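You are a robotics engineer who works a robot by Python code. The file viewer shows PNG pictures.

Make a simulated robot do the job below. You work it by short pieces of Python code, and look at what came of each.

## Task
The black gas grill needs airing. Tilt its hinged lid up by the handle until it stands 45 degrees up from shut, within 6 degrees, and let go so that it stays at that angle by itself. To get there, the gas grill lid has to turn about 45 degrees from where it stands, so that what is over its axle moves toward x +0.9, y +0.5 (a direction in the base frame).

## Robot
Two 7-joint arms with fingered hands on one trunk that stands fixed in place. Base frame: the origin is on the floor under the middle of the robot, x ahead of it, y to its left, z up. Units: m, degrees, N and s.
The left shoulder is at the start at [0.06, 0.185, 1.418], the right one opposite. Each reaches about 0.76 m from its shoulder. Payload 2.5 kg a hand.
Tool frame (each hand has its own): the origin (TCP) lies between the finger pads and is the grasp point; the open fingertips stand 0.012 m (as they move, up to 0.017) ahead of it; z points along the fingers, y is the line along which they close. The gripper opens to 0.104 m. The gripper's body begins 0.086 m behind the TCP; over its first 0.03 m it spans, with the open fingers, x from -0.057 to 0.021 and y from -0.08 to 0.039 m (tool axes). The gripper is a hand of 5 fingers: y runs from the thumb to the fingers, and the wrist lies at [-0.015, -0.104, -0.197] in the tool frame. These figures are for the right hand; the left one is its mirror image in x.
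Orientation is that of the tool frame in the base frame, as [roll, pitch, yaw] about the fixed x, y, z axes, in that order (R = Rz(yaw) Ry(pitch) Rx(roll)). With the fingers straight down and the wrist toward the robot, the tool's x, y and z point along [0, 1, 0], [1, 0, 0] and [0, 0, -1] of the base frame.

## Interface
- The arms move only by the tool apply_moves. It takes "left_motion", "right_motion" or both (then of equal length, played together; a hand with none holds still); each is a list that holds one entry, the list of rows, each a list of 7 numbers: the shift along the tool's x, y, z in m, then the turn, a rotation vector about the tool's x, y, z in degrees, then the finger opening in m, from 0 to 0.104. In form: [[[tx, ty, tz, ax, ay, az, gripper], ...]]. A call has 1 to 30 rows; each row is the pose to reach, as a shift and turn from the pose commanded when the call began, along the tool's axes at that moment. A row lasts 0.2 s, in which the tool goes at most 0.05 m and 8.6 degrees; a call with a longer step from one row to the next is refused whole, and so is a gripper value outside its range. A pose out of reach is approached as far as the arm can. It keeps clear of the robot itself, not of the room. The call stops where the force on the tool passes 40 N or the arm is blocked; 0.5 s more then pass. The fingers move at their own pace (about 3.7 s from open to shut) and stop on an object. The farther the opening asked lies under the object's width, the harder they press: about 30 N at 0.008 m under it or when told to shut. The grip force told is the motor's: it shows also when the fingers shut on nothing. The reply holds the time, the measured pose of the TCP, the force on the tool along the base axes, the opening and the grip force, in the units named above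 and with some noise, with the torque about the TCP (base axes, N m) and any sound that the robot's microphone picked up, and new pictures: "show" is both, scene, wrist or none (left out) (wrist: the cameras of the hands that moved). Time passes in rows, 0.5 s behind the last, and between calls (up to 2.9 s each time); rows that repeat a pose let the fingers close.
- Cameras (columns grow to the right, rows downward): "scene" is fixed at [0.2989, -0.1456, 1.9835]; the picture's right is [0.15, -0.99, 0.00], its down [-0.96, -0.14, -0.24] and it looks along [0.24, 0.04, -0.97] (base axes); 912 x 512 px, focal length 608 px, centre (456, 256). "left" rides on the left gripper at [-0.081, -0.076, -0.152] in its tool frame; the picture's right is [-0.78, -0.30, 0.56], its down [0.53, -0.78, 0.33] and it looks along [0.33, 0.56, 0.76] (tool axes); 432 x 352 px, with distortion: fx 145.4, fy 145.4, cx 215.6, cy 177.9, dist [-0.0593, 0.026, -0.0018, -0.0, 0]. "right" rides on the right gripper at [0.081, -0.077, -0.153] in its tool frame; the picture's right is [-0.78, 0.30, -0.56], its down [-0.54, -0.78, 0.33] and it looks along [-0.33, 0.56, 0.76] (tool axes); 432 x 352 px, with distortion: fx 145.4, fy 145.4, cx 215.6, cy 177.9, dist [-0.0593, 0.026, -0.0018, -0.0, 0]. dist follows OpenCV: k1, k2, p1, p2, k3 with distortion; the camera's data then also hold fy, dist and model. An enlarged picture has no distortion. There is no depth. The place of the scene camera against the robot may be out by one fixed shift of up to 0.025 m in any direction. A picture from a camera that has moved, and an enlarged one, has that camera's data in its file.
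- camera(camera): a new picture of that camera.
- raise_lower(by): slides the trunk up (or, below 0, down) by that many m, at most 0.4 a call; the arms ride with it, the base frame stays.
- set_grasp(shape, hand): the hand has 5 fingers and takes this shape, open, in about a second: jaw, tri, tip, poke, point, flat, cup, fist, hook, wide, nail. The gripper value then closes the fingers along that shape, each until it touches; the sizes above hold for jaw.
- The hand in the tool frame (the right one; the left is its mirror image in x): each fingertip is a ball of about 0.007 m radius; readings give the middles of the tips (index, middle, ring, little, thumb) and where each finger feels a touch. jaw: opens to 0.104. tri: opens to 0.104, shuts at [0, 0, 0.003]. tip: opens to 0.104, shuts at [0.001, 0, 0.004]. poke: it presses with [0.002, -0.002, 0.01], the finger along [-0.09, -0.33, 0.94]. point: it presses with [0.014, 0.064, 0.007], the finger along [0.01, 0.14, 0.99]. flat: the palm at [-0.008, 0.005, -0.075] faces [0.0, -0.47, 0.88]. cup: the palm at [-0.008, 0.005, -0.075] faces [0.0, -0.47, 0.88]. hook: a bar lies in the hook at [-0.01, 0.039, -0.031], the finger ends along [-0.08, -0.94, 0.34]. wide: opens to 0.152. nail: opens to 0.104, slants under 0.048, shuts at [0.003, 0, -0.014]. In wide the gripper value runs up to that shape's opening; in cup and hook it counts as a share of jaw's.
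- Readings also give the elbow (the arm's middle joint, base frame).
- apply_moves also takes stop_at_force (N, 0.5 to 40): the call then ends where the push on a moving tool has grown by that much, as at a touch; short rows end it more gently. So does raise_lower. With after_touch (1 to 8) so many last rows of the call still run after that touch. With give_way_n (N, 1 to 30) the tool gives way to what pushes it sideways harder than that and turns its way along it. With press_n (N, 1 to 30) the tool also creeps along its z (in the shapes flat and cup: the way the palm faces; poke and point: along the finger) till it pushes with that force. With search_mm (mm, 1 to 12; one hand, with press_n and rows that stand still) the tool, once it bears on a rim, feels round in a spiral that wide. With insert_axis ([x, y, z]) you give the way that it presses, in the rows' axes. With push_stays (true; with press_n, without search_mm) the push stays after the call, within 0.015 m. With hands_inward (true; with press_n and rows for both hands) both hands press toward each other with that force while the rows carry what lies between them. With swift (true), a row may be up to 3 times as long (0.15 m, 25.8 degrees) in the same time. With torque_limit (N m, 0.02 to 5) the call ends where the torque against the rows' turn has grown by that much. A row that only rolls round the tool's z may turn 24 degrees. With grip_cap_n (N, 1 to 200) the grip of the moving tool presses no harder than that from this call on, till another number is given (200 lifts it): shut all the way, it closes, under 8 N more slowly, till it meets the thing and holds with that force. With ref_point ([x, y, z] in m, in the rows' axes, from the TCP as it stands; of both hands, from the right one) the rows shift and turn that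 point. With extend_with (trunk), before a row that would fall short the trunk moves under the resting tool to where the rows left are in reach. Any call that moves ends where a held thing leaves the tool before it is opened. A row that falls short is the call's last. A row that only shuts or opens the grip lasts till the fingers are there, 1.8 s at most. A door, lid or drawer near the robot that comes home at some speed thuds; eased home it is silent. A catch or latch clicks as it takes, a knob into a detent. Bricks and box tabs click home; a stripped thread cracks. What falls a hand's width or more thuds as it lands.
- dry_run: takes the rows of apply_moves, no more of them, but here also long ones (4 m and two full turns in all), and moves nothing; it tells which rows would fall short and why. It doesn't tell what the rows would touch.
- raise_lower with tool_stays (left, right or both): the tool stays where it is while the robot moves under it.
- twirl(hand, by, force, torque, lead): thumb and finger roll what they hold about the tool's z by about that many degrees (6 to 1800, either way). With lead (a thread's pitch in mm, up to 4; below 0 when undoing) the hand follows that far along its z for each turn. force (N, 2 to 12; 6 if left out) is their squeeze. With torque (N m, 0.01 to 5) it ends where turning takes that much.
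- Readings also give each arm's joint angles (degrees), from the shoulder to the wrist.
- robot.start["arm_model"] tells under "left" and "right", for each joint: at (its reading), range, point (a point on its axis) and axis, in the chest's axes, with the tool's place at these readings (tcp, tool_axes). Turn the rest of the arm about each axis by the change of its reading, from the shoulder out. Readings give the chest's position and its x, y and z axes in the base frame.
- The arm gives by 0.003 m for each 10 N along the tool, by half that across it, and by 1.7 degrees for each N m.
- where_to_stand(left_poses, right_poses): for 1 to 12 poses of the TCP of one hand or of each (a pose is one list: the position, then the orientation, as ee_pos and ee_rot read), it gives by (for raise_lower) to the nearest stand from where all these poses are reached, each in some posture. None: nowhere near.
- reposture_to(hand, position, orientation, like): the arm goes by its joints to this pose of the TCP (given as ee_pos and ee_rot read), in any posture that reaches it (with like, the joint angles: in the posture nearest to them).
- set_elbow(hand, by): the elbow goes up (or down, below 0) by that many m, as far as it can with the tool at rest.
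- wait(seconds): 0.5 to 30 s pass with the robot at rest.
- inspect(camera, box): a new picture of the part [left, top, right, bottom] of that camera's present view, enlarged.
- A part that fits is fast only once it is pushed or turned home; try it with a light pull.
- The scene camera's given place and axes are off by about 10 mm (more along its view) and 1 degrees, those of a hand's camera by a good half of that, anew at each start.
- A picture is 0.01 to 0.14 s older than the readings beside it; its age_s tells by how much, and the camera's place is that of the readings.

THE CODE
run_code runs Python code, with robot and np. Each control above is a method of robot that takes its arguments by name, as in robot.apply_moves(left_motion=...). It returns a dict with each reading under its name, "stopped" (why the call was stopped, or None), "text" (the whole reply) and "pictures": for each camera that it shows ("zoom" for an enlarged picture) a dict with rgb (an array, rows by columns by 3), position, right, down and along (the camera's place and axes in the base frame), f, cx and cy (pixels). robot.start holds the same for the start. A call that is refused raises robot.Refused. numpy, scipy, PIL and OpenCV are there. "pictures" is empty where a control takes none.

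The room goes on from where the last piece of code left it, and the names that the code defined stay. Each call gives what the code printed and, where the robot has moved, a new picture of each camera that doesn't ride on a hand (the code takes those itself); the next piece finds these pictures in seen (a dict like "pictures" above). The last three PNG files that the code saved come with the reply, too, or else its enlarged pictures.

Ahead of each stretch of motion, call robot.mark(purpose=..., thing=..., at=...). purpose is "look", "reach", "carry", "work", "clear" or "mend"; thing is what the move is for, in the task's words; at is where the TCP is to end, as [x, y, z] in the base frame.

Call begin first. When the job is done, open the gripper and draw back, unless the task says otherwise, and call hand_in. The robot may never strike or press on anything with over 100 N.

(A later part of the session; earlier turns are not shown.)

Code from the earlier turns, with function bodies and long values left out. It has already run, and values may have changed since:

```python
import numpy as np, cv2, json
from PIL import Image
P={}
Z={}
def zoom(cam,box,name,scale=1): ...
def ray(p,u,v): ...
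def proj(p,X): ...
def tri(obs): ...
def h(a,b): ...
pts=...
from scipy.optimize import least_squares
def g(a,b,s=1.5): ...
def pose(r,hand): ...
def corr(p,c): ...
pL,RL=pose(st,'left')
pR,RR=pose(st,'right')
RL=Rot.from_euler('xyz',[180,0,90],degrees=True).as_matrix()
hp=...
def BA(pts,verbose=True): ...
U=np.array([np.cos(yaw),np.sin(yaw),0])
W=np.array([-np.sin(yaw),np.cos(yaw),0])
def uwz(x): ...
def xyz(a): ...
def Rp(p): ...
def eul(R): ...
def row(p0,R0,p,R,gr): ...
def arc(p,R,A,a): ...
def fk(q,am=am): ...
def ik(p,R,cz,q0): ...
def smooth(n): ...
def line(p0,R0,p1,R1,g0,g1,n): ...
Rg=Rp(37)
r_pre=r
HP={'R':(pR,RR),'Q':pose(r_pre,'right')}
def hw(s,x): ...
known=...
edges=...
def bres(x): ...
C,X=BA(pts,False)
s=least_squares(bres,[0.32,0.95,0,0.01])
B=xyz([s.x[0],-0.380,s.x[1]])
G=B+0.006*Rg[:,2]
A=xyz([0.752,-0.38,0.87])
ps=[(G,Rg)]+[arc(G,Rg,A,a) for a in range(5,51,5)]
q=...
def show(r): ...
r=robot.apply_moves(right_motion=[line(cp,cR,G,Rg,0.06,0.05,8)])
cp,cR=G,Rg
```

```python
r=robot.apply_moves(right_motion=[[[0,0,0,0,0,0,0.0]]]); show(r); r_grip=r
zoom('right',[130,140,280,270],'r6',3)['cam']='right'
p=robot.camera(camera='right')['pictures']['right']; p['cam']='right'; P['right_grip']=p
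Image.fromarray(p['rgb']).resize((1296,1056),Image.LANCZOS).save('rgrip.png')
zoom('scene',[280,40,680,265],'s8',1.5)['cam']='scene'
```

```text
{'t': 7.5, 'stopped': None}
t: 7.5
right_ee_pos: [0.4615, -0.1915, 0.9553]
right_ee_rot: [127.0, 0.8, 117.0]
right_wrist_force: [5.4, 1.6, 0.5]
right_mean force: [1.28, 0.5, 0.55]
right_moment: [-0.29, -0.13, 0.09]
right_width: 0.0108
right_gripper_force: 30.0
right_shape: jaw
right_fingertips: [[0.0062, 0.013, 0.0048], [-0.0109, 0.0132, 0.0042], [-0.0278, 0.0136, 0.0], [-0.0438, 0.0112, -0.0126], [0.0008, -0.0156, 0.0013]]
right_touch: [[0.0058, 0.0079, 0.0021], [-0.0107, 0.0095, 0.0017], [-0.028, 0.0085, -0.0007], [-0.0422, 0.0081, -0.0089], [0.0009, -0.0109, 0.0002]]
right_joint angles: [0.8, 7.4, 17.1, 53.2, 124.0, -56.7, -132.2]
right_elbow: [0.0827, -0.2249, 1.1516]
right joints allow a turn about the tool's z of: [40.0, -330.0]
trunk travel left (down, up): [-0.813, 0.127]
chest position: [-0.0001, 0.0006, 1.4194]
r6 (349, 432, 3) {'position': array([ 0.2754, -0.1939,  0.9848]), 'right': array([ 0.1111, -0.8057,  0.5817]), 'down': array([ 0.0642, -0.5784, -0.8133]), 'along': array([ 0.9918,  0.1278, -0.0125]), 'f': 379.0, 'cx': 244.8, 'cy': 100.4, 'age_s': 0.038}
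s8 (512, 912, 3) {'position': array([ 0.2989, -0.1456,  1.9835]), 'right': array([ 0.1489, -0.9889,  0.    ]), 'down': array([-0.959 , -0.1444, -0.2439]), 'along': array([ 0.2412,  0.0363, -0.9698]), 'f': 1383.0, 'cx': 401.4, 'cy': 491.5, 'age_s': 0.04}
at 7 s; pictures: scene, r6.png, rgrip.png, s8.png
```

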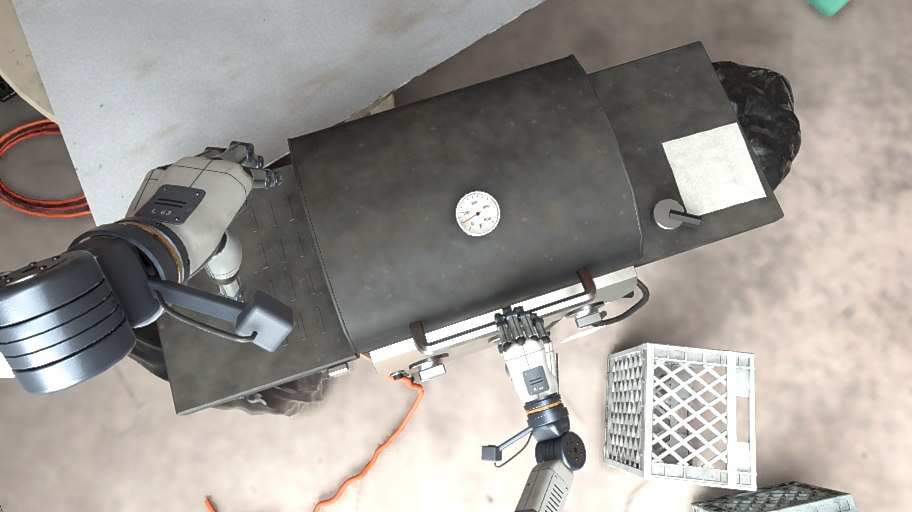

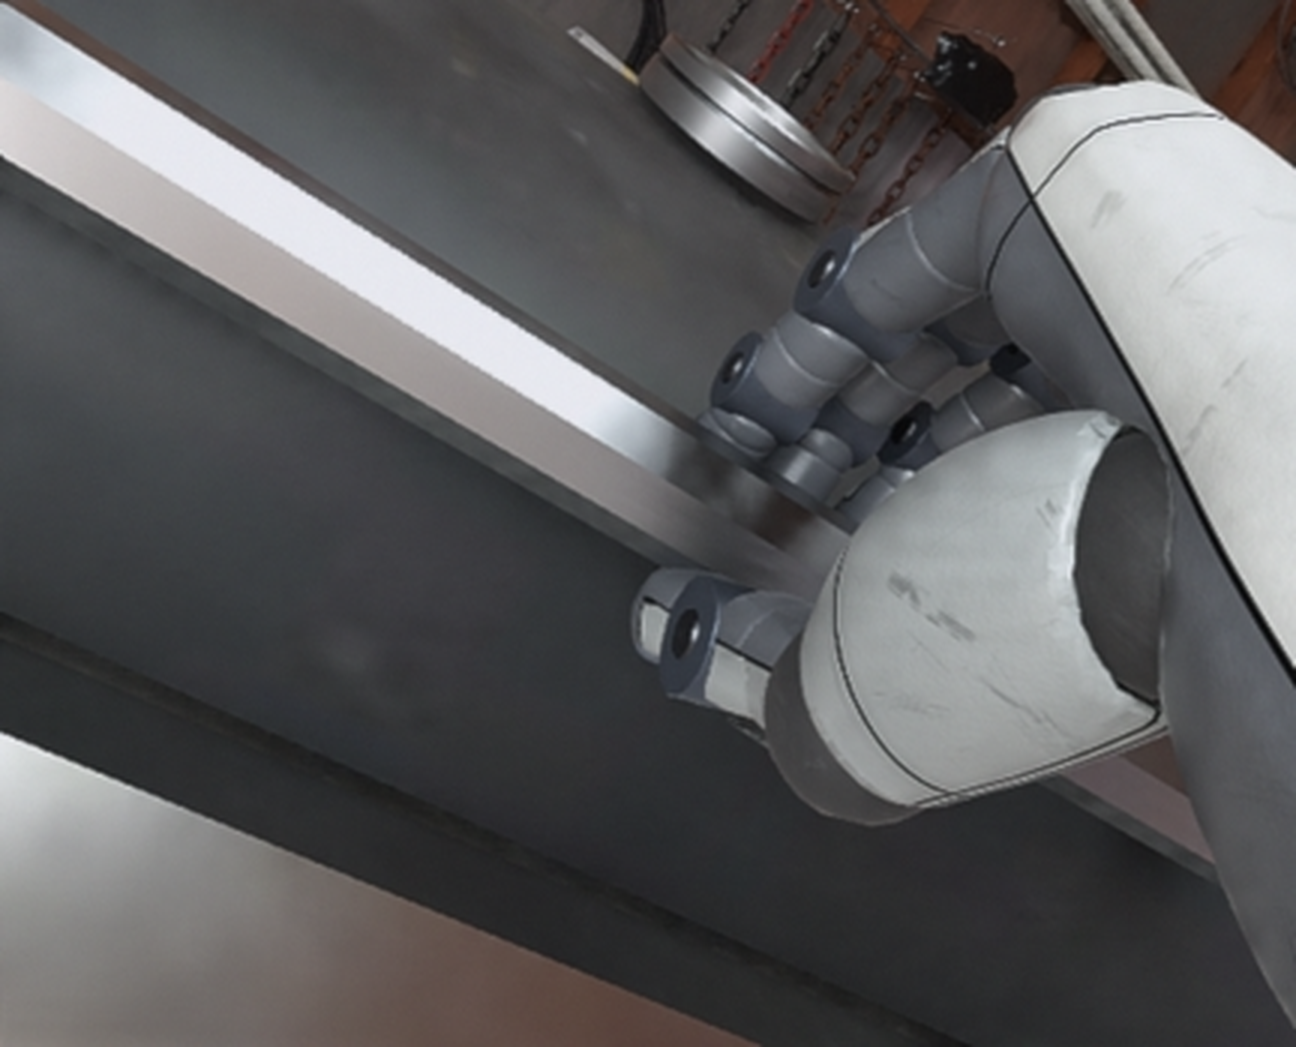

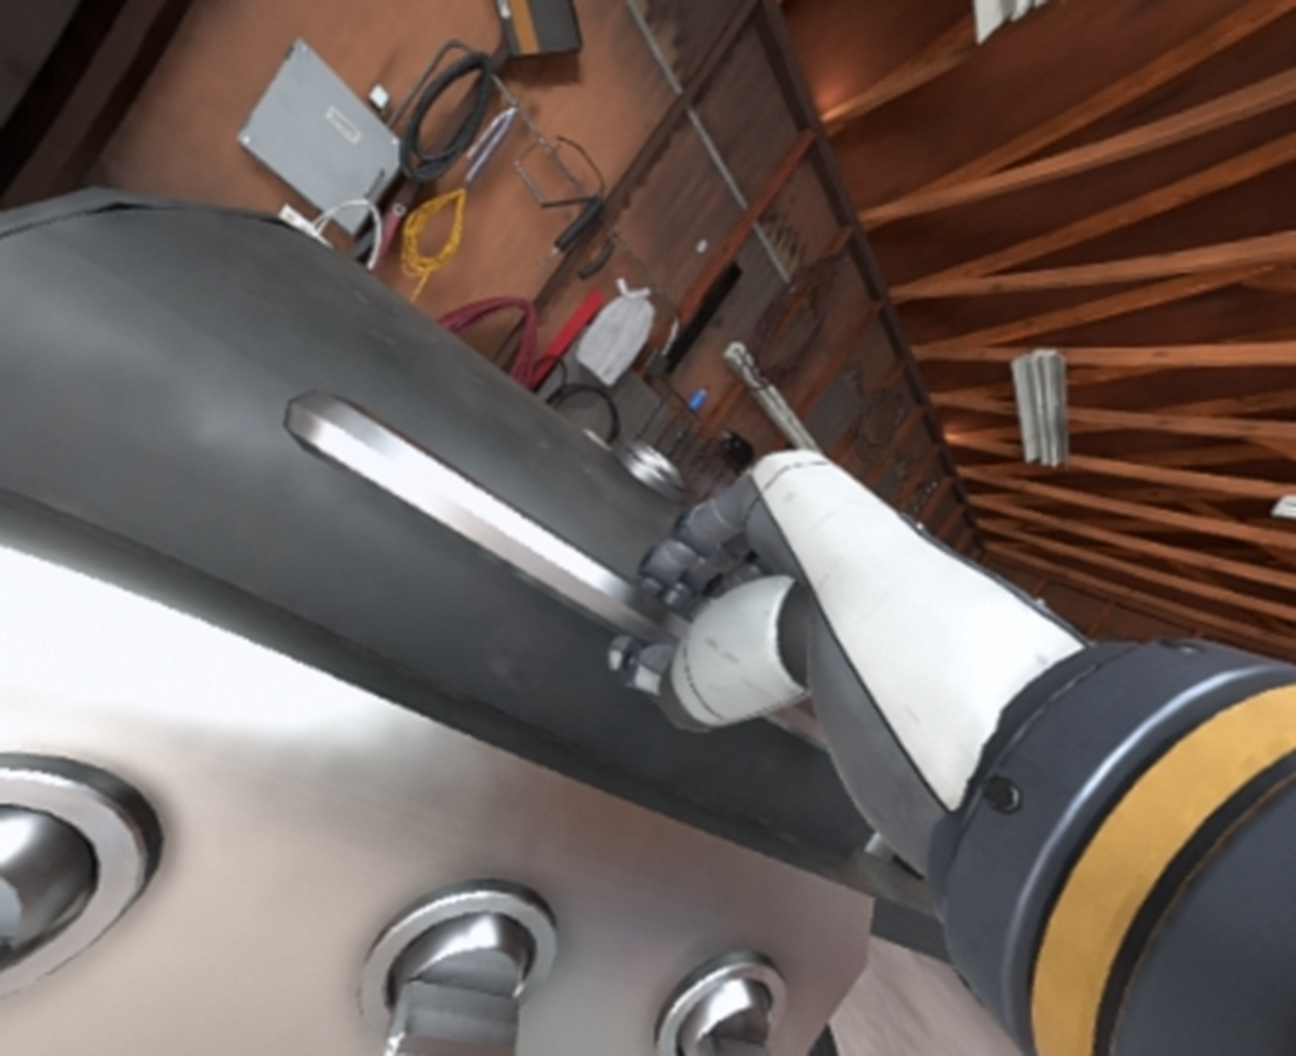

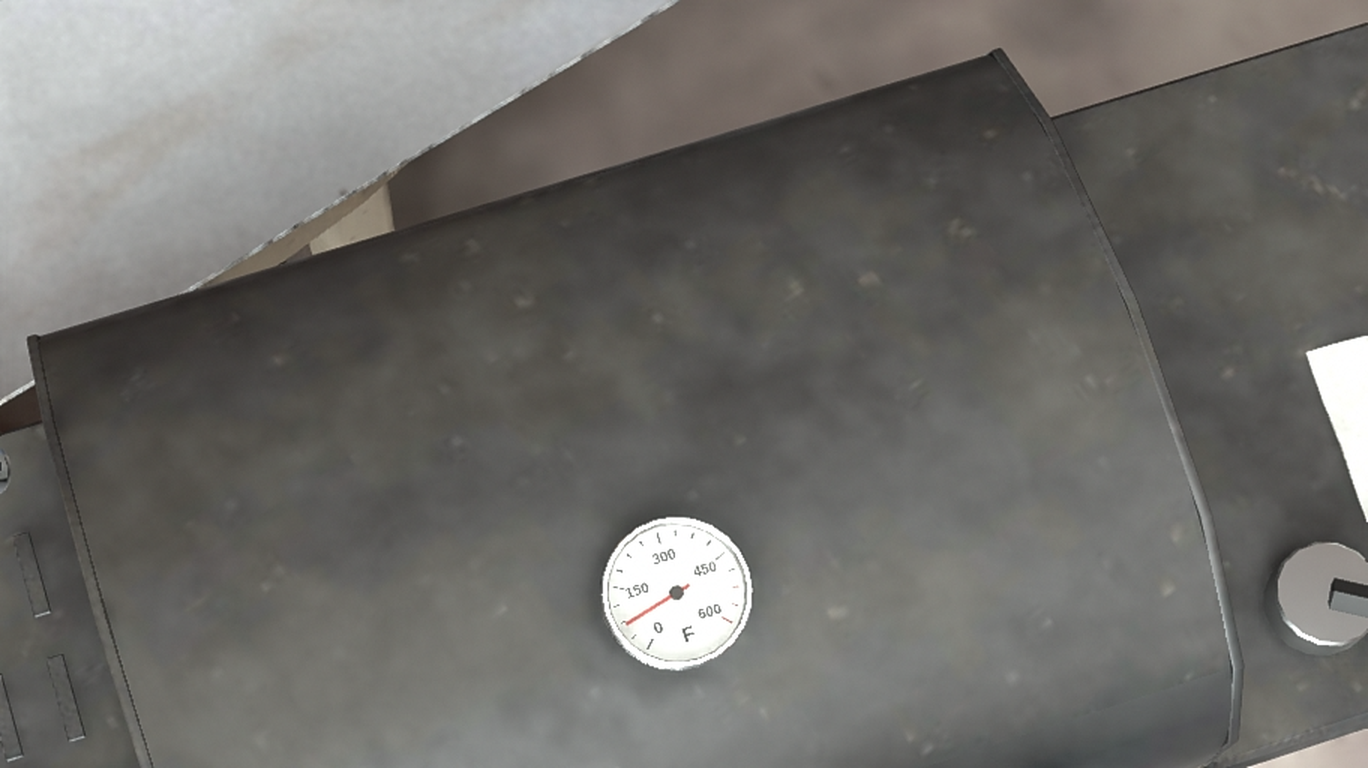

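```python
A=xyz([0.752,-0.38,0.88])
robot.mark(purpose='work',thing='gas grill lid',at=[float(v) for v in arc(G,Rg,A,45)[0]])
angs=[0.4,1.2,2.4,3.9,5.4,6.9,8.4,9.9,11.2,12]
rows=[row(cp,cR,*arc(G,Rg,A,a),0.0) for a in angs]
r=robot.apply_moves(right_motion=[rows],give_way_n=8); show(r); r12=r
print('planned',uwz(arc(G,Rg,A,12)[0]),'got',uwz(pose(r,'right')[0]),'F',uwz(np.array(r['right_wrist_force'])))
p=robot.camera(camera='right')['pictures']['right']; p['cam']='right'; P['right_12']=p
Image.fromarray(p['rgb']).resize((1296,1056),Image.LANCZOS).save('r12.png')
zoom('scene',[270,0,670,225],'s9',1.5)['cam']='scene'
zoom('left',[210,80,400,270],'l3',2)['cam']='left'
```

```text
{'t': 9.9, 'stopped': None}
t: 9.9
right_ee_pos: [0.4856, -0.1804, 1.0354]
right_ee_rot: [140.5, -0.2, 117.3]
right_wrist_force: [-7.3, -3.9, -16.5]
right_moment: [-0.09, 0.01, 0.02]
right_width: 0.0087
right_gripper_force: 29.9
right_shape: jaw
right_fingertips: [[0.0059, 0.0076, 0.003], [-0.0112, 0.0086, 0.0031], [-0.0275, 0.0113, -0.0007], [-0.0414, 0.008, -0.0122], [0.0011, -0.0199, 0.0027]]
right_touch: [[0.0057, 0.0043, 0.0018], [-0.0106, 0.0056, 0.0005], [-0.0267, 0.0049, -0.002], [-0.0423, 0.0042, -0.0106], [0.0008, -0.0162, 0.0003]]
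right_joint angles: [-6.3, 24.5, -3.6, 90.9, 96.3, -24.2, -76.4]
right_elbow: [0.0503, -0.295, 1.1749]
right joints allow a turn about the tool's z of: [10.0, -290.0]
trunk travel left (down, up): [-0.813, 0.127]
chest position: [0.0007, 0.0, 1.419]
planned [ 0.348  -0.38    1.0432] got [ 0.3508 -0.3812  1.0354] F [ -8.2749  -0.1608 -16.5   ]
s9 (512, 912, 3) {'position': array([ 0.2989, -0.1456,  1.9835]), 'right': array([ 0.1489, -0.9889,  0.    ]), 'down': array([-0.959 , -0.1444, -0.2439]), 'along': array([ 0.2412,  0.0363, -0.9698]), 'f': 1383.0, 'cx': 424.1, 'cy': 582.5, 'age_s': 0.029}
l3 (349, 432, 3) {'position': array([ 0.357 , -0.0161,  1.5992]), 'right': array([-0.2964, -0.7759, -0.5569]), 'down': array([-0.7777,  0.5345, -0.3309]), 'along': array([ 0.5544,  0.3351, -0.7618]), 'f': 258.9, 'cx': 52.4, 'cy': 179.1, 'age_s': 0.034}
at 10 s; pictures: scene, r12.png, s9.png, l3.png
```

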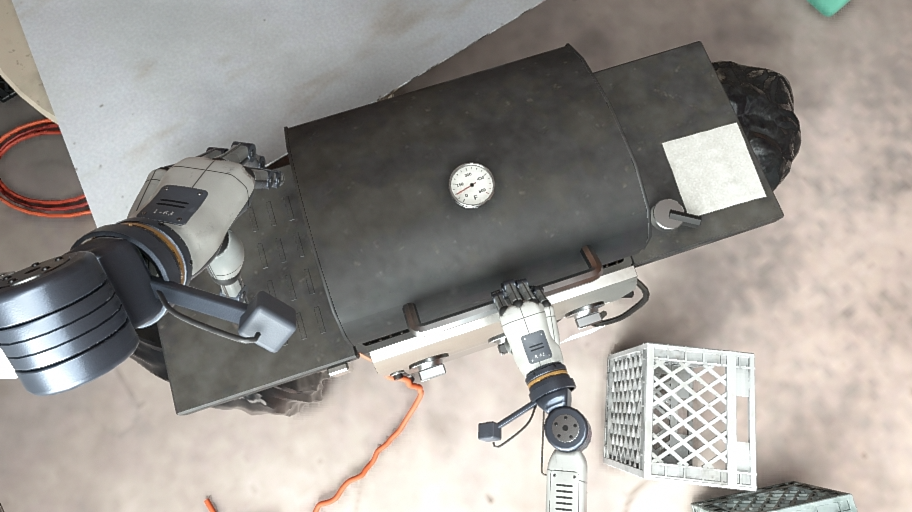

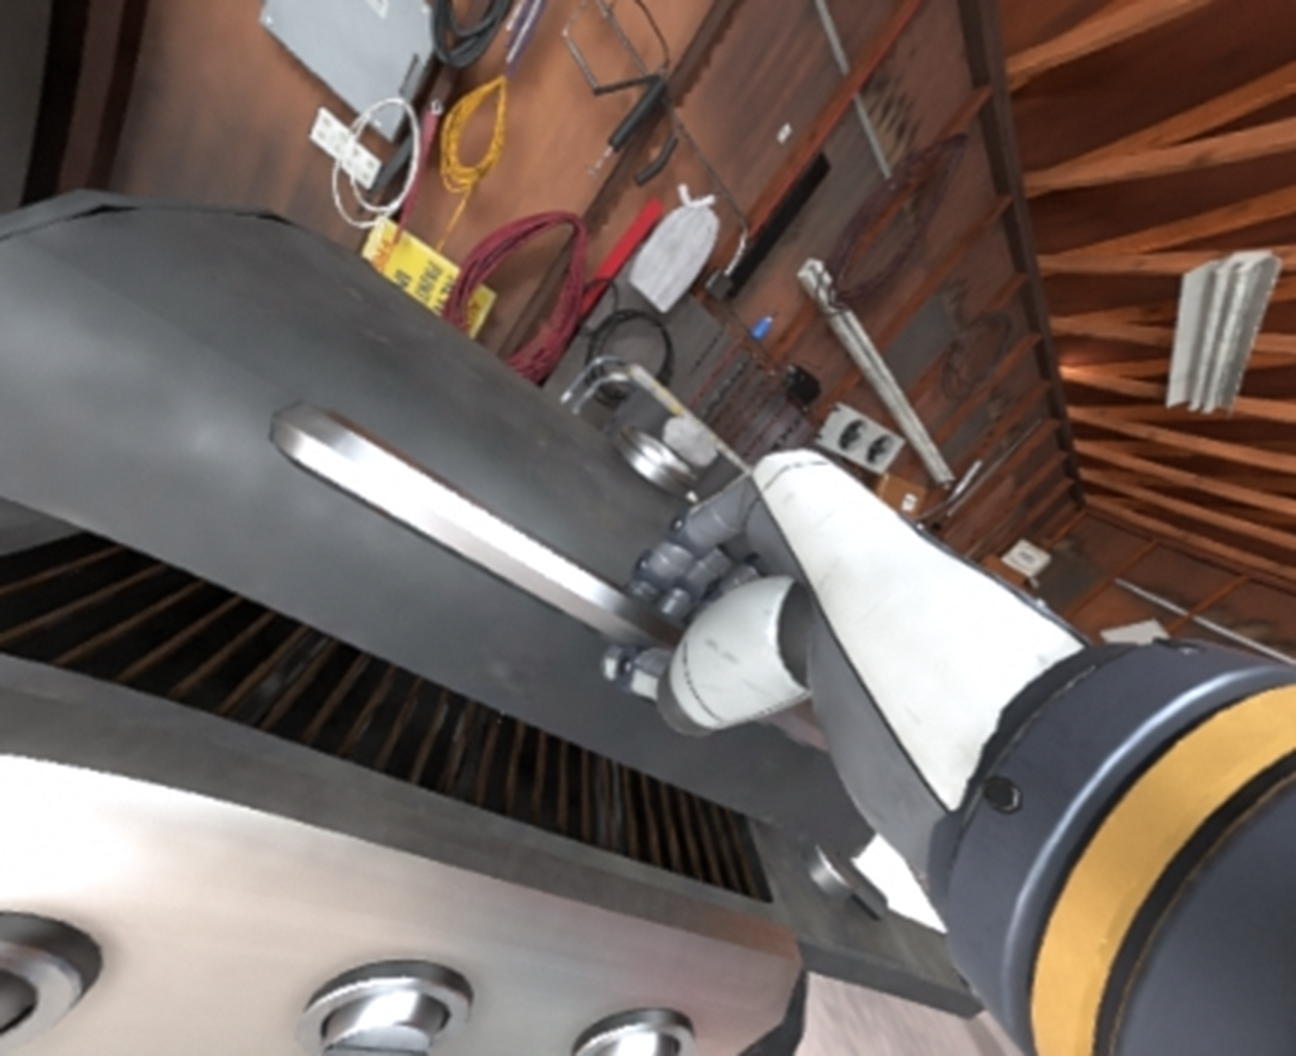

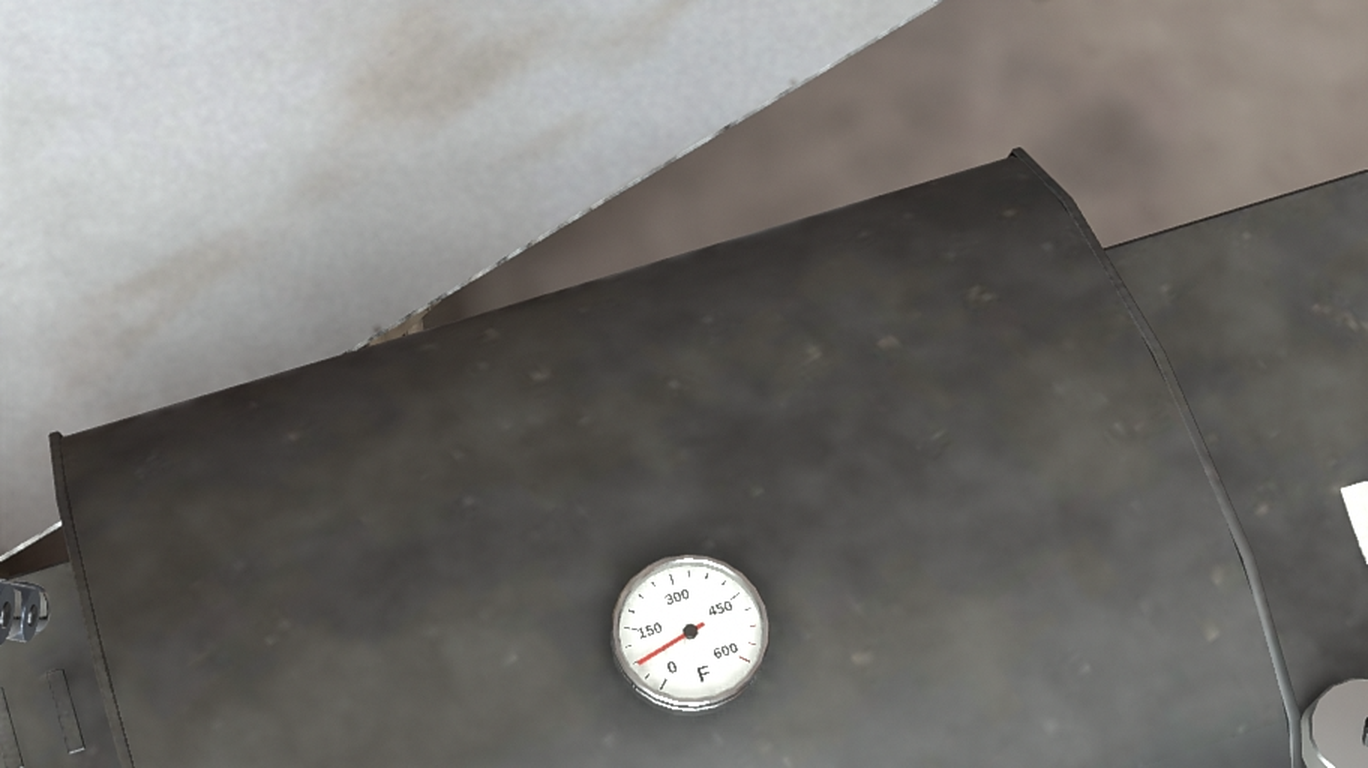

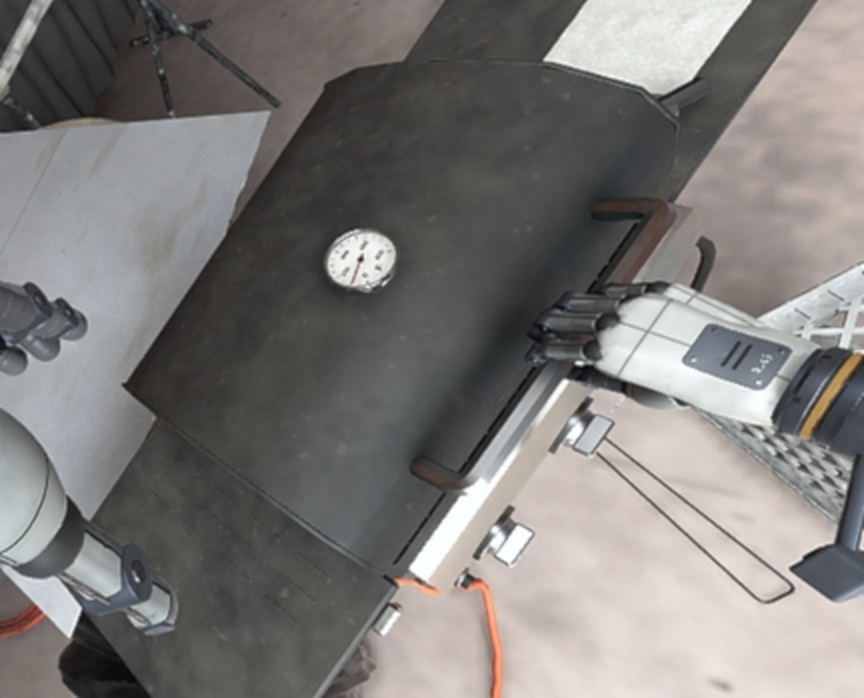

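```python
lidobs={ # state -> list of (point, pic, u, v)
0:[('gauge',Z['s8'],*g(677,593)),('backL',Z['s8'],*g(28,336)),('backR',Z['s8'],*g(999,48))]+[(k,*o) for k in ['gauge','backL','backR','postL','postR','cornL','cornR','lidFL'] for o in pts[k]],
1:[('gauge',Z['s9'],*g(690.5,631.5)),('backL',Z['s9'],*g(50,433)),('backR',Z['s9'],*g(1019,148)),
   ('gauge',Z['l3'],*h(360,259)),('backL',Z['l3'],*h(122,384)),('backR',Z['l3'],*h(326,83)),('postL',Z['l3'],*h(417,465)),('postR',Z['l3'],*h(595,209)),('cornL',Z['l3'],*h(459,484)),('cornR',Z['l3'],*h(661,211))]}
def fit_lid(verbose=True):
    keys=sorted({o[0] for s_ in lidobs for o in lidobs[s_]}); ns=max(lidobs)
    x0=np.concatenate([[0.75,0.88],np.full(ns,25.)]+[X[k] for k in keys])
    def res(x,lab=None):
        A_=xyz([x[0],0,x[1]]); out=[]
        for s_,ob in lidobs.items():
            a=0 if s_==0 else x[1+s_]
            for k,p,u,v in ob:
                i=2+ns+3*keys.index(k); Xw=arc(x[i:i+3],np.eye(3),A_,a)[0]
                sg=max(0.5,p['f']*0.001)*(2 if k[:4] in('post','corn','lidF') else 1)
                e=(proj(corr(p,C[p['cam']]),Xw)-[u,v])/sg; out.append(e)
                if lab is not None: lab.append((s_,k,p['cam'],e.round(1)))
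        return np.concatenate(out)
    s=least_squares(res,x0,loss='soft_l1'); sd=np.sqrt(np.diag(np.linalg.pinv(s.jac.T@s.jac)))
    lab=[];res(s.x,lab)
    print('hinge,angles',s.x[:2+ns],'sd',sd[:2+ns],'cost',s.cost); print([l for l in lab if abs(l[3]).max()>1.5])
    return s.x[:2+ns]
f=fit_lid()
p12,R12=pose(r12,'right'); 
print('bar by fit',uwz(arc(B,Rg,xyz([f[0],0,f[1]]),f[2])[0]),'bar by hand',uwz(p12+R12@[0,-0.006,-0.003]))
```

```text
hinge,angles [ 0.7454  0.8642 10.2774] sd [0.0084 0.0062 0.3335] cost 7.1108363241019354
[]
bar by fit [ 0.3419 -0.38    1.0339] bar by hand [ 0.3442 -0.3812  1.0339]
at 10 s; pictures: none, as the robot has not moved
```

```python
A=xyz([0.748,-0.38,0.866])
n=24; v=np.minimum(1,np.minimum((np.arange(n)+0.7)/3,(n-np.arange(n)-0.3)/5)); angs=np.cumsum(v)/v.sum()*34.8
rows=[row(p12,R12,*arc(p12,R12,A,a),0.0) for a in angs]
d=robot.dry_run(right_motion=[rows])['text']; print(d)
if d.startswith('every row'):
    robot.mark(purpose='work',thing='gas grill lid',at=[float(v) for v in arc(p12,R12,A,34.8)[0]])
    r=robot.apply_moves(right_motion=[rows],give_way_n=10); show(r); r45=r
    print('planned',uwz(arc(p12,R12,A,34.8)[0]),'got',uwz(pose(r,'right')[0]),'F',uwz(np.array(r['right_wrist_force'])))
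    p=robot.camera(camera='right')['pictures']['right']; p['cam']='right'; P['right_45']=p
    Image.fromarray(p['rgb']).resize((1296,1056),Image.LANCZOS).save('r45.png')
    zoom('scene',[230,0,700,264],'s10',1.5)['cam']='scene'
    zoom('left',[200,30,400,250],'l4',3)['cam']='left'
```

```text
every row is in reach
right fingertips at the last pose, as now bent (base frame): [[0.643, -0.096, 1.237], [0.652, -0.11, 1.237], [0.661, -0.124, 1.241], [0.664, -0.139, 1.253], [0.622, -0.112, 1.234]]
{'t': 15.1, 'stopped': None}
t: 15.1
right_ee_pos: [0.6335, -0.1051, 1.242]
right_ee_rot: [175.2, -0.3, 117.2]
right_wrist_force: [-9.2, -0.6, -5.9]
right_moment: [-0.08, 0.09, 0.14]
right_width: 0.0088
right_gripper_force: 29.6
right_shape: jaw
right_fingertips: [[0.0059, 0.0076, 0.003], [-0.0112, 0.0086, 0.0031], [-0.0275, 0.0113, -0.0007], [-0.0417, 0.0084, -0.0119], [0.0011, -0.0199, 0.0027]]
right_touch: [[0.0059, 0.0049, 0.0006], [-0.0112, 0.0048, 0.0015], [-0.0274, 0.0055, -0.0026], [-0.0417, 0.0039, -0.0106], [0.0015, -0.0149, 0.0001]]
right_joint angles: [63.7, 11.7, -23.6, 62.0, 37.7, -78.0, -9.2]
right_elbow: [0.3054, -0.2285, 1.3163]
right joints allow a turn about the tool's z of: [90.0, -30.0]
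trunk travel left (down, up): [-0.813, 0.127]
chest position: [-0.0001, -0.0009, 1.4184]
planned [ 0.5185 -0.3812  1.2318] got [ 0.5167 -0.3812  1.242 ] F [-8.4697  3.6421 -5.9   ]
s10 (512, 912, 3) {'position': array([ 0.2989, -0.1456,  1.9835]), 'right': array([ 0.1489, -0.9889,  0.    ]), 'down': array([-0.959 , -0.1444, -0.2439]), 'along': array([ 0.2412,  0.0363, -0.9698]), 'f': 1178.7, 'cx': 438.5, 'cy': 496.5, 'age_s': 0.021}
l4 (349, 432, 3) {'position': array([ 0.3553, -0.0163,  1.6001]), 'right': array([-0.2956, -0.7766, -0.5563]), 'down': array([-0.778 ,  0.5337, -0.3315]), 'along': array([ 0.5544,  0.3348, -0.762 ]), 'f': 224.3, 'cx': 82.7, 'cy': 234.6, 'age_s': 0.027}
at 15 s; pictures: scene, r45.png, s10.png, l4.png
```

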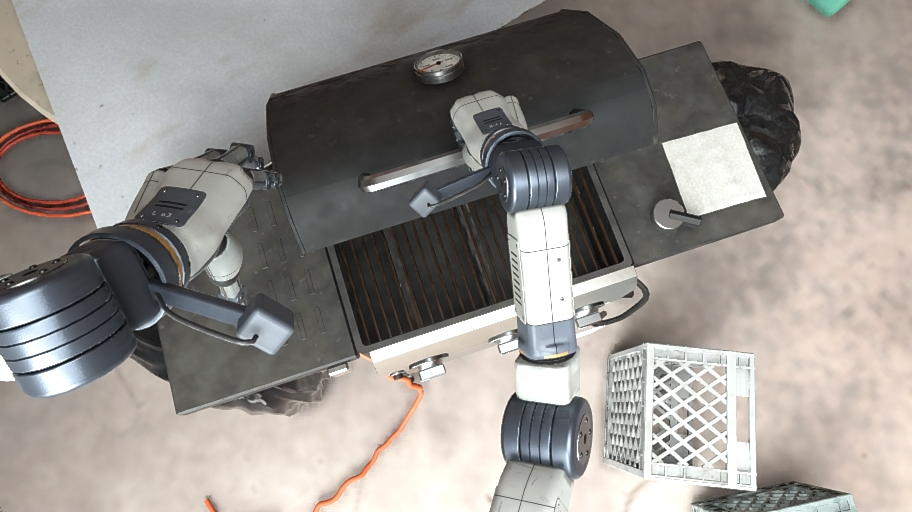

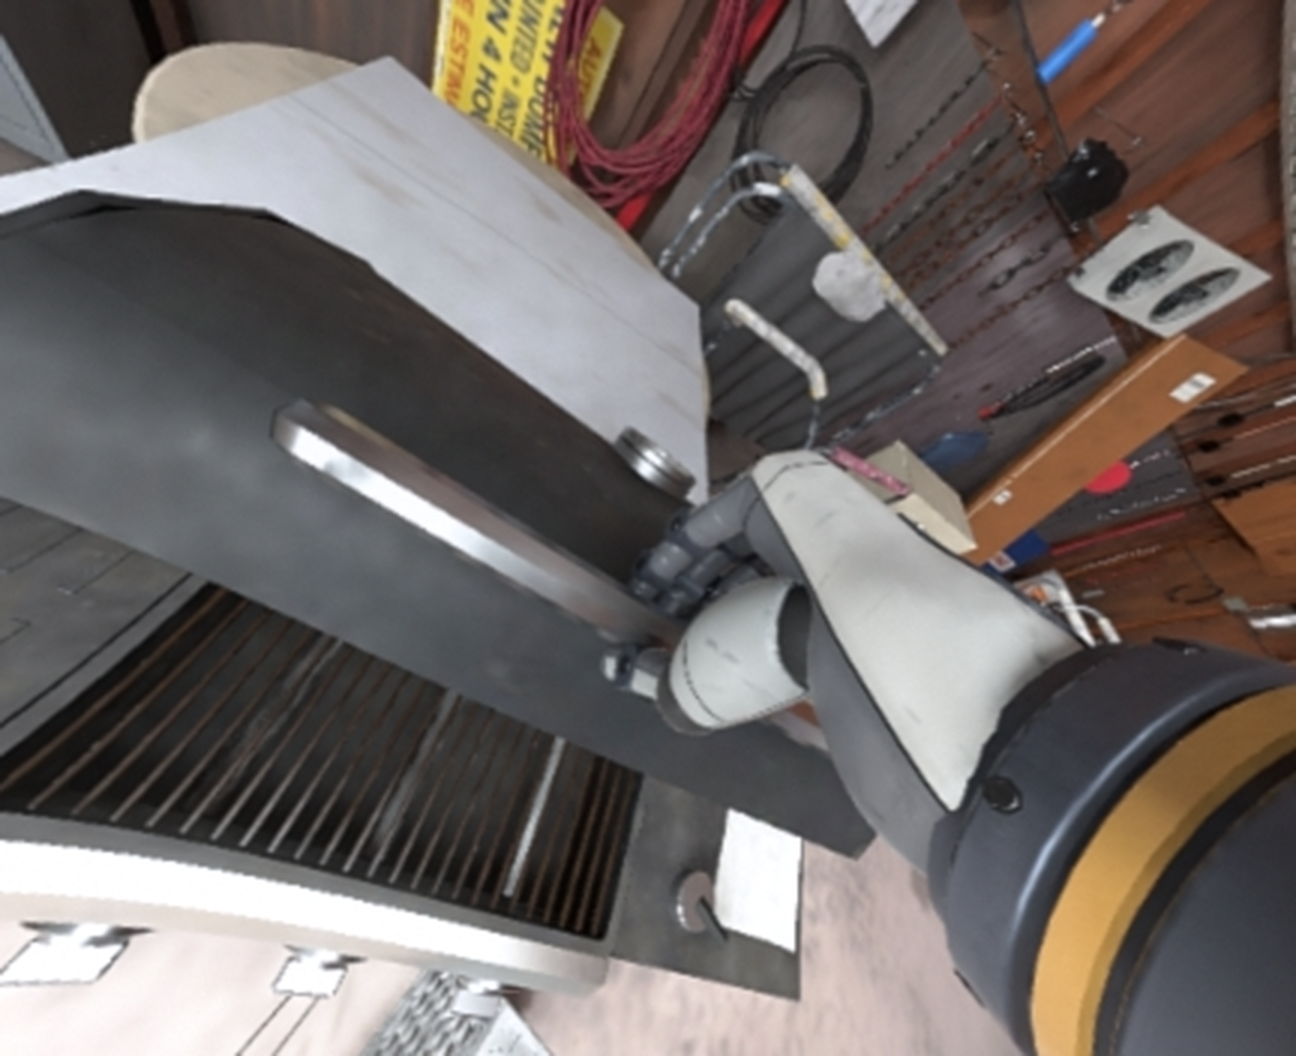

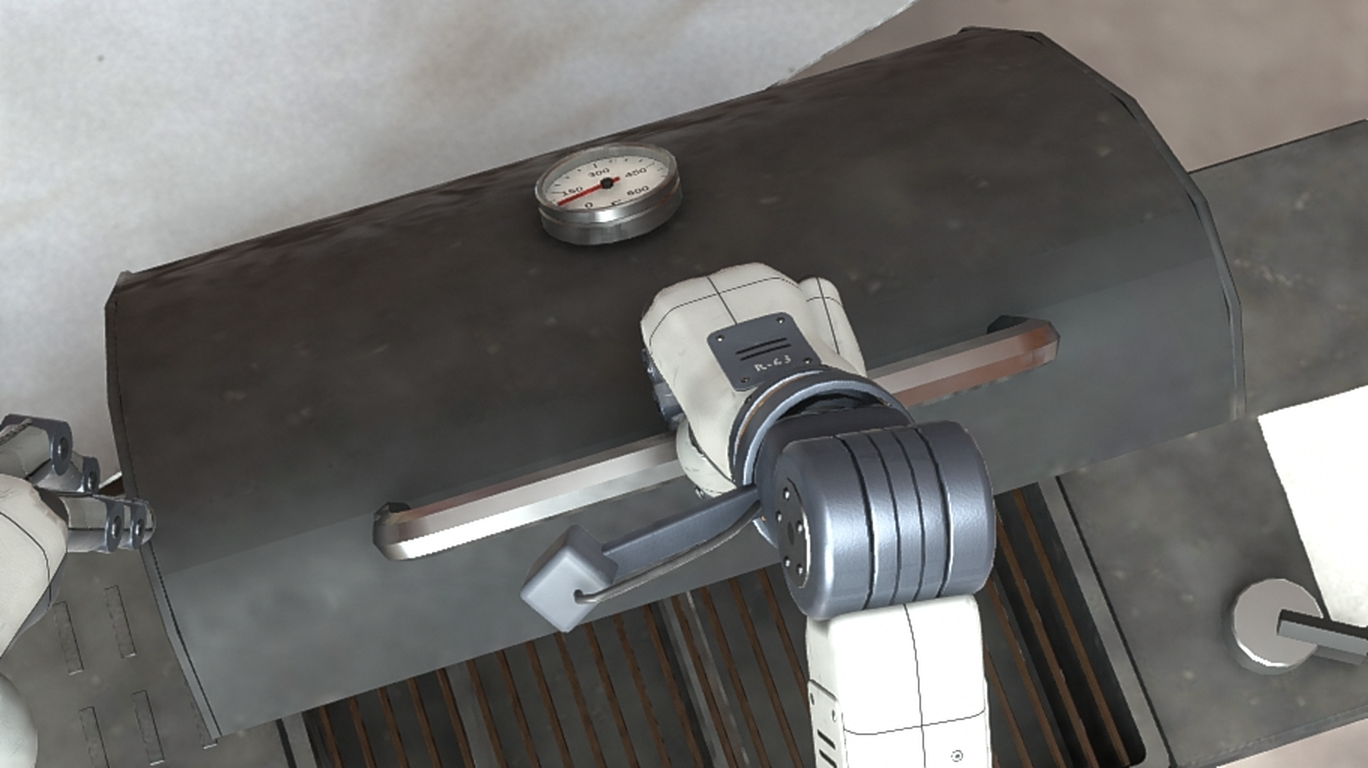

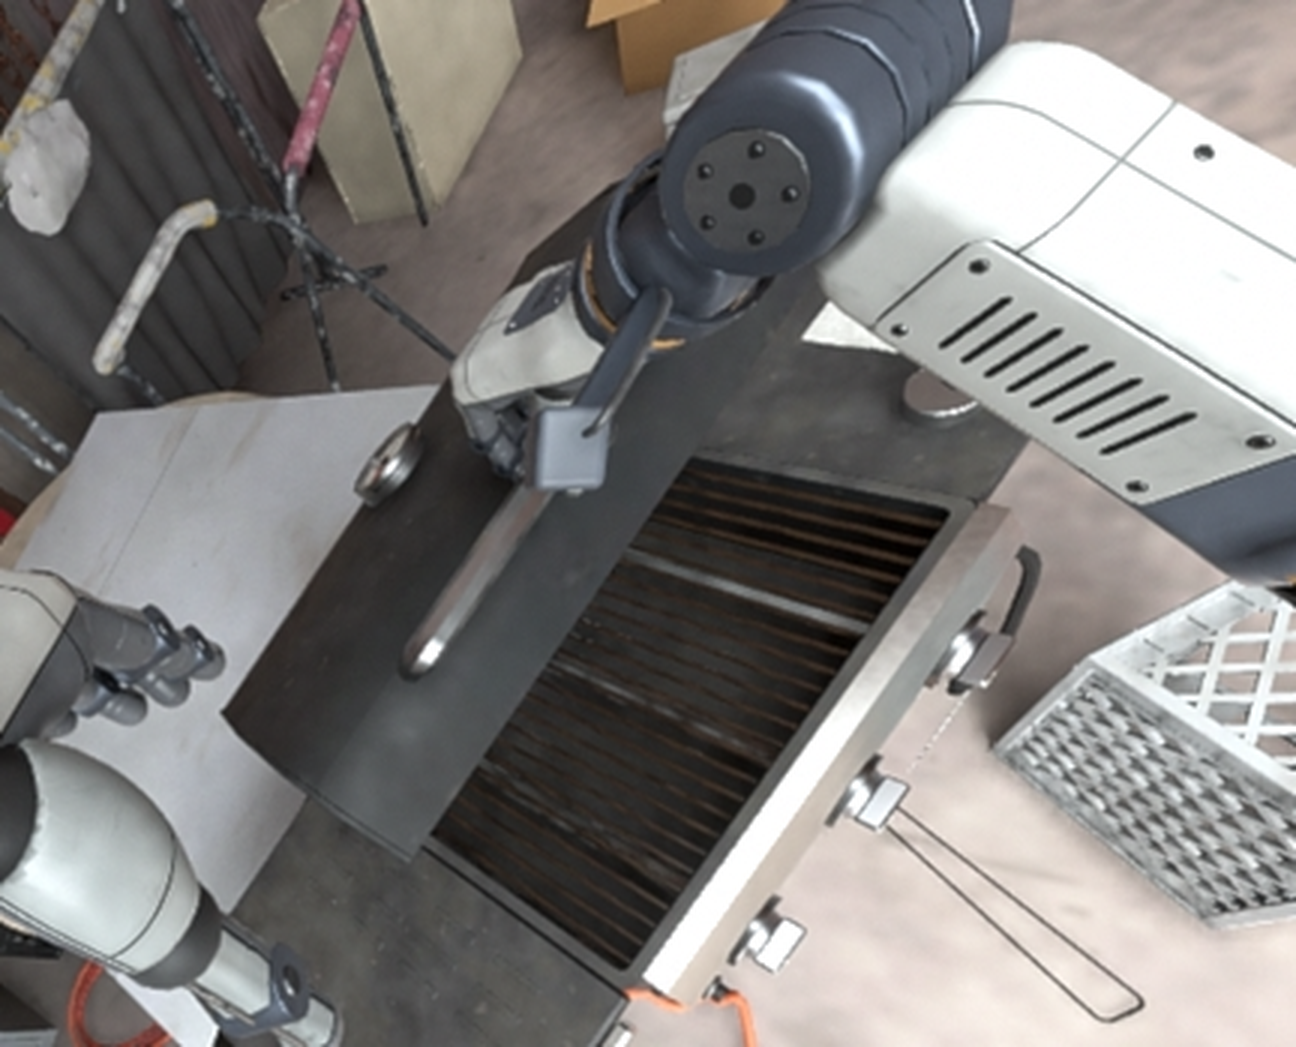

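```python
lidobs[0]+=[('lidFR',*o) for o in pts['lidFR']]
lidobs[2]=[('gauge',Z['s10'],*g(607,183.5)),('lidFL',Z['s10'],*g(211,739)),('lidFR',Z['s10'],*g(1246,416)),
('gauge',Z['l4'],*g(379,460,3)),('lidFL',Z['l4'],*g(409,863,3)),('lidFR',P['right_45'],*g(857,858,3)),
('cornL',Z['s10'],*g(398,535)),('cornR',Z['s10'],*g(1038,343))]
f=fit_lid()
p45,R45=pose(r45,'right')
print('bar by fit',uwz(arc(B,Rg,xyz([f[0],0,f[1]]),f[3])[0]),'bar by hand',uwz(p45+R45@[0,-0.006,-0.003]))
Af=xyz([f[0],-0.38,f[1]])
a0=uwz(B-Af);a1=uwz(p45+R45@[0,-0.006,-0.003]-Af)
print(np.degrees(np.arctan2(a1[2],-a1[0])-np.arctan2(a0[2],-a0[0])),np.hypot(a0[0],a0[2]),np.hypot(a1[0],a1[2]))
print('F tool',R45.T@r45['right_wrist_force'])
```

```text
hinge,angles [ 0.7516  0.8736 10.5838 46.005 ] sd [0.004  0.0041 0.2955 0.7063] cost 17.94674814230389
[(0, 'lidFR', 'right', array([ 2.5, -0.3])), (1, 'cornL', 'left', array([1.7, 0.8])), (2, 'gauge', 'left', array([ 3.6, -0. ])), (2, 'lidFR', 'right', array([-1.7,  1.5]))]
bar by fit [ 0.5121 -0.38    1.2449] bar by hand [ 0.5105 -0.3813  1.2445]
45.80290540948743 0.44184208195557284 0.4423545130600587
F tool [ 3.6407 -8.9225  5.1907]
at 15 s; pictures: none, as the robot has not moved
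```

```python
back=p45-0.11*R45[:,2]-0.10*U
robot.mark(purpose='clear',thing='handle of the gas grill lid',at=[float(v) for v in back])
r=robot.apply_moves(right_motion=[[[0,0,0,0,0,0,0.06]]]); show(r); r_open=r
zoom('right',[130,140,280,270],'r7',2)['cam']='right'
zoom('scene',[230,0,700,264],'s11',1.5)['cam']='scene'
```

```text
{'t': 16.9, 'stopped': None}
t: 16.9
right_ee_pos: [0.6352, -0.1046, 1.2413]
right_ee_rot: [175.3, -0.2, 117.1]
right_wrist_force: [0.6, -0.3, 0.1]
right_mean force: [-1.11, -0.14, -1.72]
right_moment: [0.03, 0.04, -0.04]
right_width: 0.058
right_gripper_force: 0.0
right_shape: jaw
right_fingertips: [[0.0057, 0.0359, 0.0041], [-0.0111, 0.0366, 0.0041], [-0.0269, 0.0375, -0.0003], [-0.0433, 0.0389, -0.0121], [-0.0009, -0.0377, 0.0033]]
right_joint angles: [63.6, 11.7, -23.6, 62.0, 37.6, -78.1, -9.1]
right_elbow: [0.3051, -0.2294, 1.318]
right joints allow a turn about the tool's z of: [90.0, -30.0]
trunk travel left (down, up): [-0.813, 0.127]
chest position: [-0.0002, -0.0007, 1.4197]
r7 (349, 432, 3) {'position': array([ 0.5194, -0.0721,  1.3859]), 'right': array([ 0.5759, -0.5794,  0.5767]), 'down': array([-0.4223, -0.8149, -0.397 ]), 'along': array([ 0.6999, -0.0148, -0.7141]), 'f': 379.0, 'cx': 244.8, 'cy': 100.4, 'age_s': 0.031}
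s11 (512, 912, 3) {'position': array([ 0.2989, -0.1456,  1.9835]), 'right': array([ 0.1489, -0.9889,  0.    ]), 'down': array([-0.959 , -0.1444, -0.2439]), 'along': array([ 0.2412,  0.0363, -0.9698]), 'f': 1178.7, 'cx': 438.5, 'cy': 496.5, 'age_s': 0.033}
at 17 s; pictures: scene, r7.png, s11.png
```

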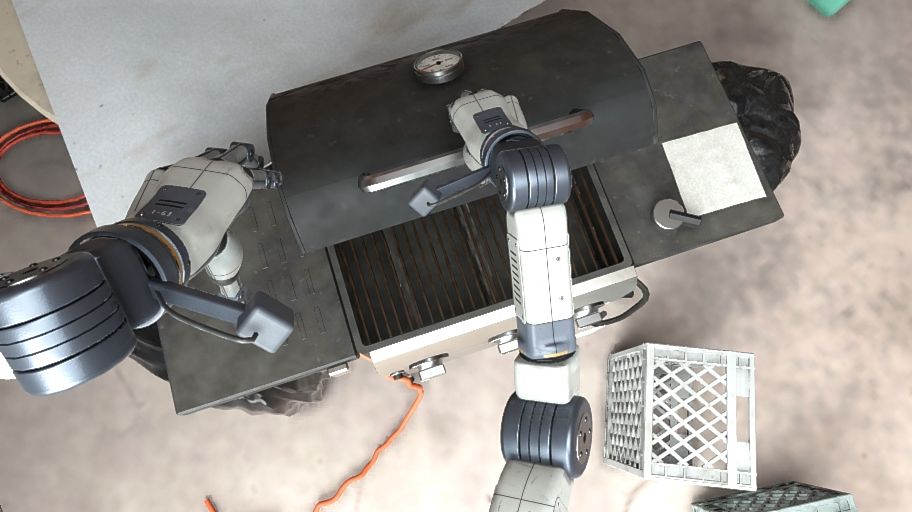

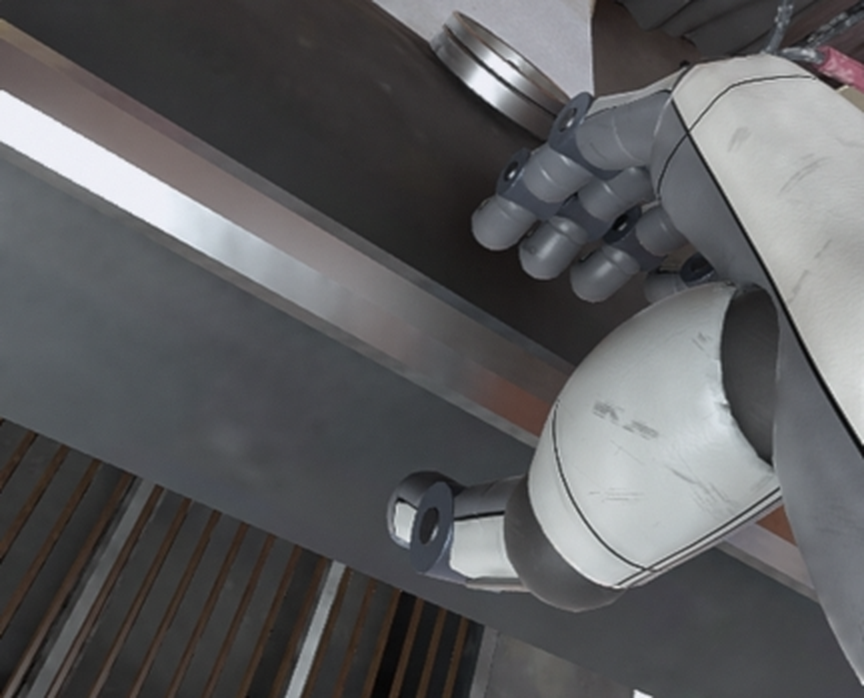

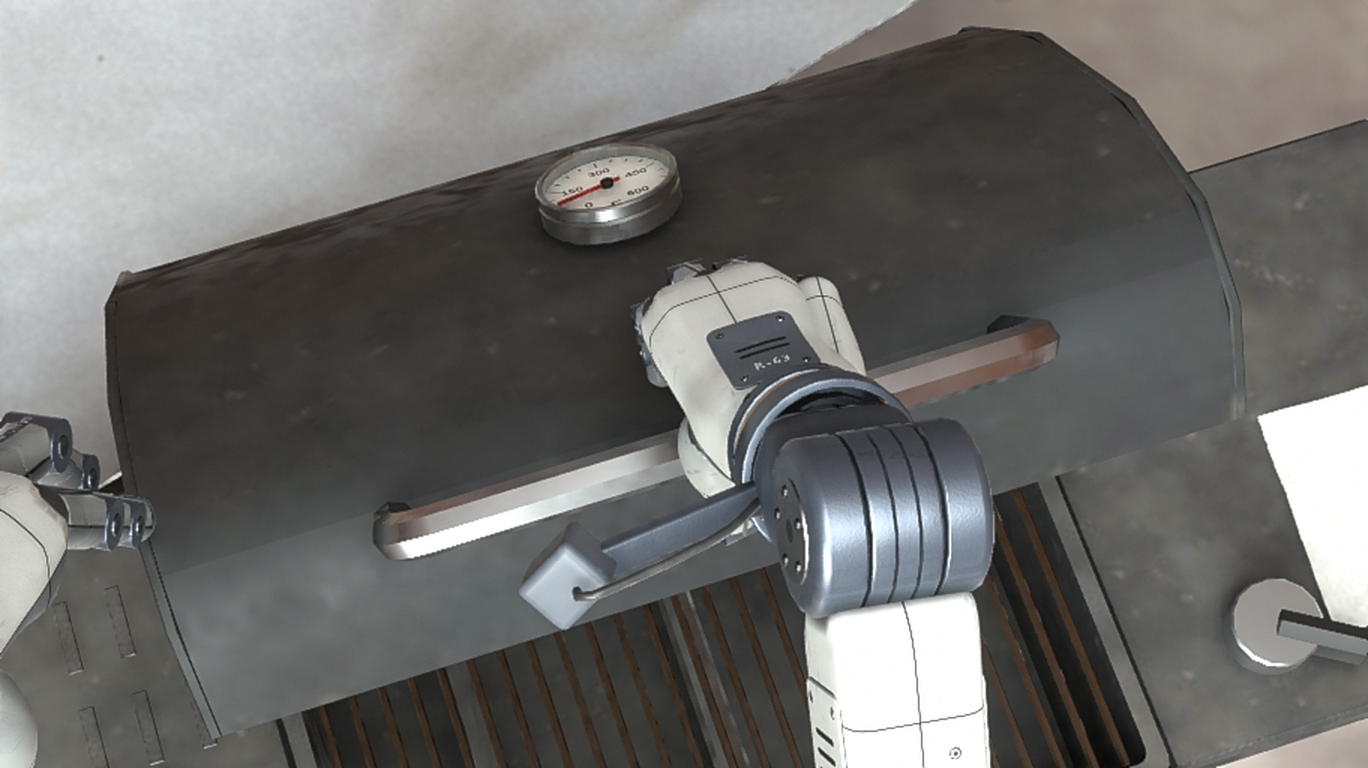

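```python
p0,R0=pose(r_open,'right')
c1=p0-0.10*R0[:,2]; end=np.array([0.49,-0.26,1.34]); c2=c1+0.3*(end-c1)
rows=[]
for s_ in smooth(12):
    p=(1-s_)**3*p0+3*(1-s_)**2*s_*c1+3*(1-s_)*s_**2*c2+s_**3*end
    rows.append(row(p0,R0,p,R0,min(0.104,0.06+0.06*s_)))
d=robot.dry_run(right_motion=[rows])['text']; print(d)
if d.startswith('every row'):
    robot.mark(purpose='clear',thing='handle of the gas grill lid',at=[float(v) for v in end])
    r=robot.apply_moves(right_motion=[rows]); show(r)
    zoom('scene',[230,0,700,264],'s12',1.5)['cam']='scene'
    zoom('scene',[340,220,680,410],'s13')['cam']='scene'
    p=robot.camera(camera='right')['pictures']['right']; p['cam']='right'; P['right_end']=p
    Image.fromarray(p['rgb']).resize((1296,1056),Image.LANCZOS).save('rend.png')
    for n_ in ['s11','s12']:
        a=cv2.cvtColor(Z['s10']['rgb'],cv2.COLOR_RGB2GRAY)[90:170,350:460].astype(np.float32); b=cv2.cvtColor(Z[n_]['rgb'],cv2.COLOR_RGB2GRAY)[90:170,350:460].astype(np.float32)
        print('gauge shift px',n_,cv2.phaseCorrelate(a,b))
```

```text
every row is in reach
right fingertips at the last pose, as now bent (base frame): [[0.521, -0.238, 1.334], [0.53, -0.253, 1.334], [0.537, -0.268, 1.338], [0.545, -0.282, 1.35], [0.458, -0.277, 1.328]]
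{'t': 19.8, 'stopped': None}
t: 19.8
right_ee_pos: [0.4933, -0.2586, 1.3363]
right_ee_rot: [174.4, -0.3, 117.1]
right_wrist_force: [0.0, -0.3, -0.4]
right_moment: [-0.03, 0.0, 0.01]
right_width: 0.0992
right_gripper_force: 0.1
right_shape: jaw
right_fingertips: [[0.0052, 0.059, 0.0033], [-0.0108, 0.0592, 0.0045], [-0.0273, 0.0603, -0.0002], [-0.0439, 0.0566, -0.0195], [-0.0008, -0.0589, 0.002]]
right_joint angles: [54.8, 46.0, -10.4, 98.9, 66.6, -99.0, -2.9]
right_elbow: [0.2285, -0.3759, 1.3241]
right joints allow a turn about the tool's z of: [170.0, -80.0]
trunk travel left (down, up): [-0.813, 0.127]
chest position: [-0.0001, -0.0007, 1.4194]
s12 (512, 912, 3) {'position': array([ 0.2989, -0.1456,  1.9835]), 'right': array([ 0.1489, -0.9889,  0.    ]), 'down': array([-0.959 , -0.1444, -0.2439]), 'along': array([ 0.2412,  0.0363, -0.9698]), 'f': 1178.7, 'cx': 438.5, 'cy': 496.5, 'age_s': 0.016}
s13 (512, 912, 3) {'position': array([ 0.2989, -0.1456,  1.9835]), 'right': array([ 0.1489, -0.9889,  0.    ]), 'down': array([-0.959 , -0.1444, -0.2439]), 'along': array([ 0.2412,  0.0363, -0.9698]), 'f': 1630.2, 'cx': 311.2, 'cy': 97.7, 'age_s': 0.016}
gauge shift px s11 ((0.02221856685311252, -0.004296358743140161), 0.9891336693366368)
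gauge shift px s12 ((-0.0003781670116538294, -0.010992638882314054), 0.9801458703478177)
at 20 s; pictures: scene, s12.png, s13.png, rend.png
```

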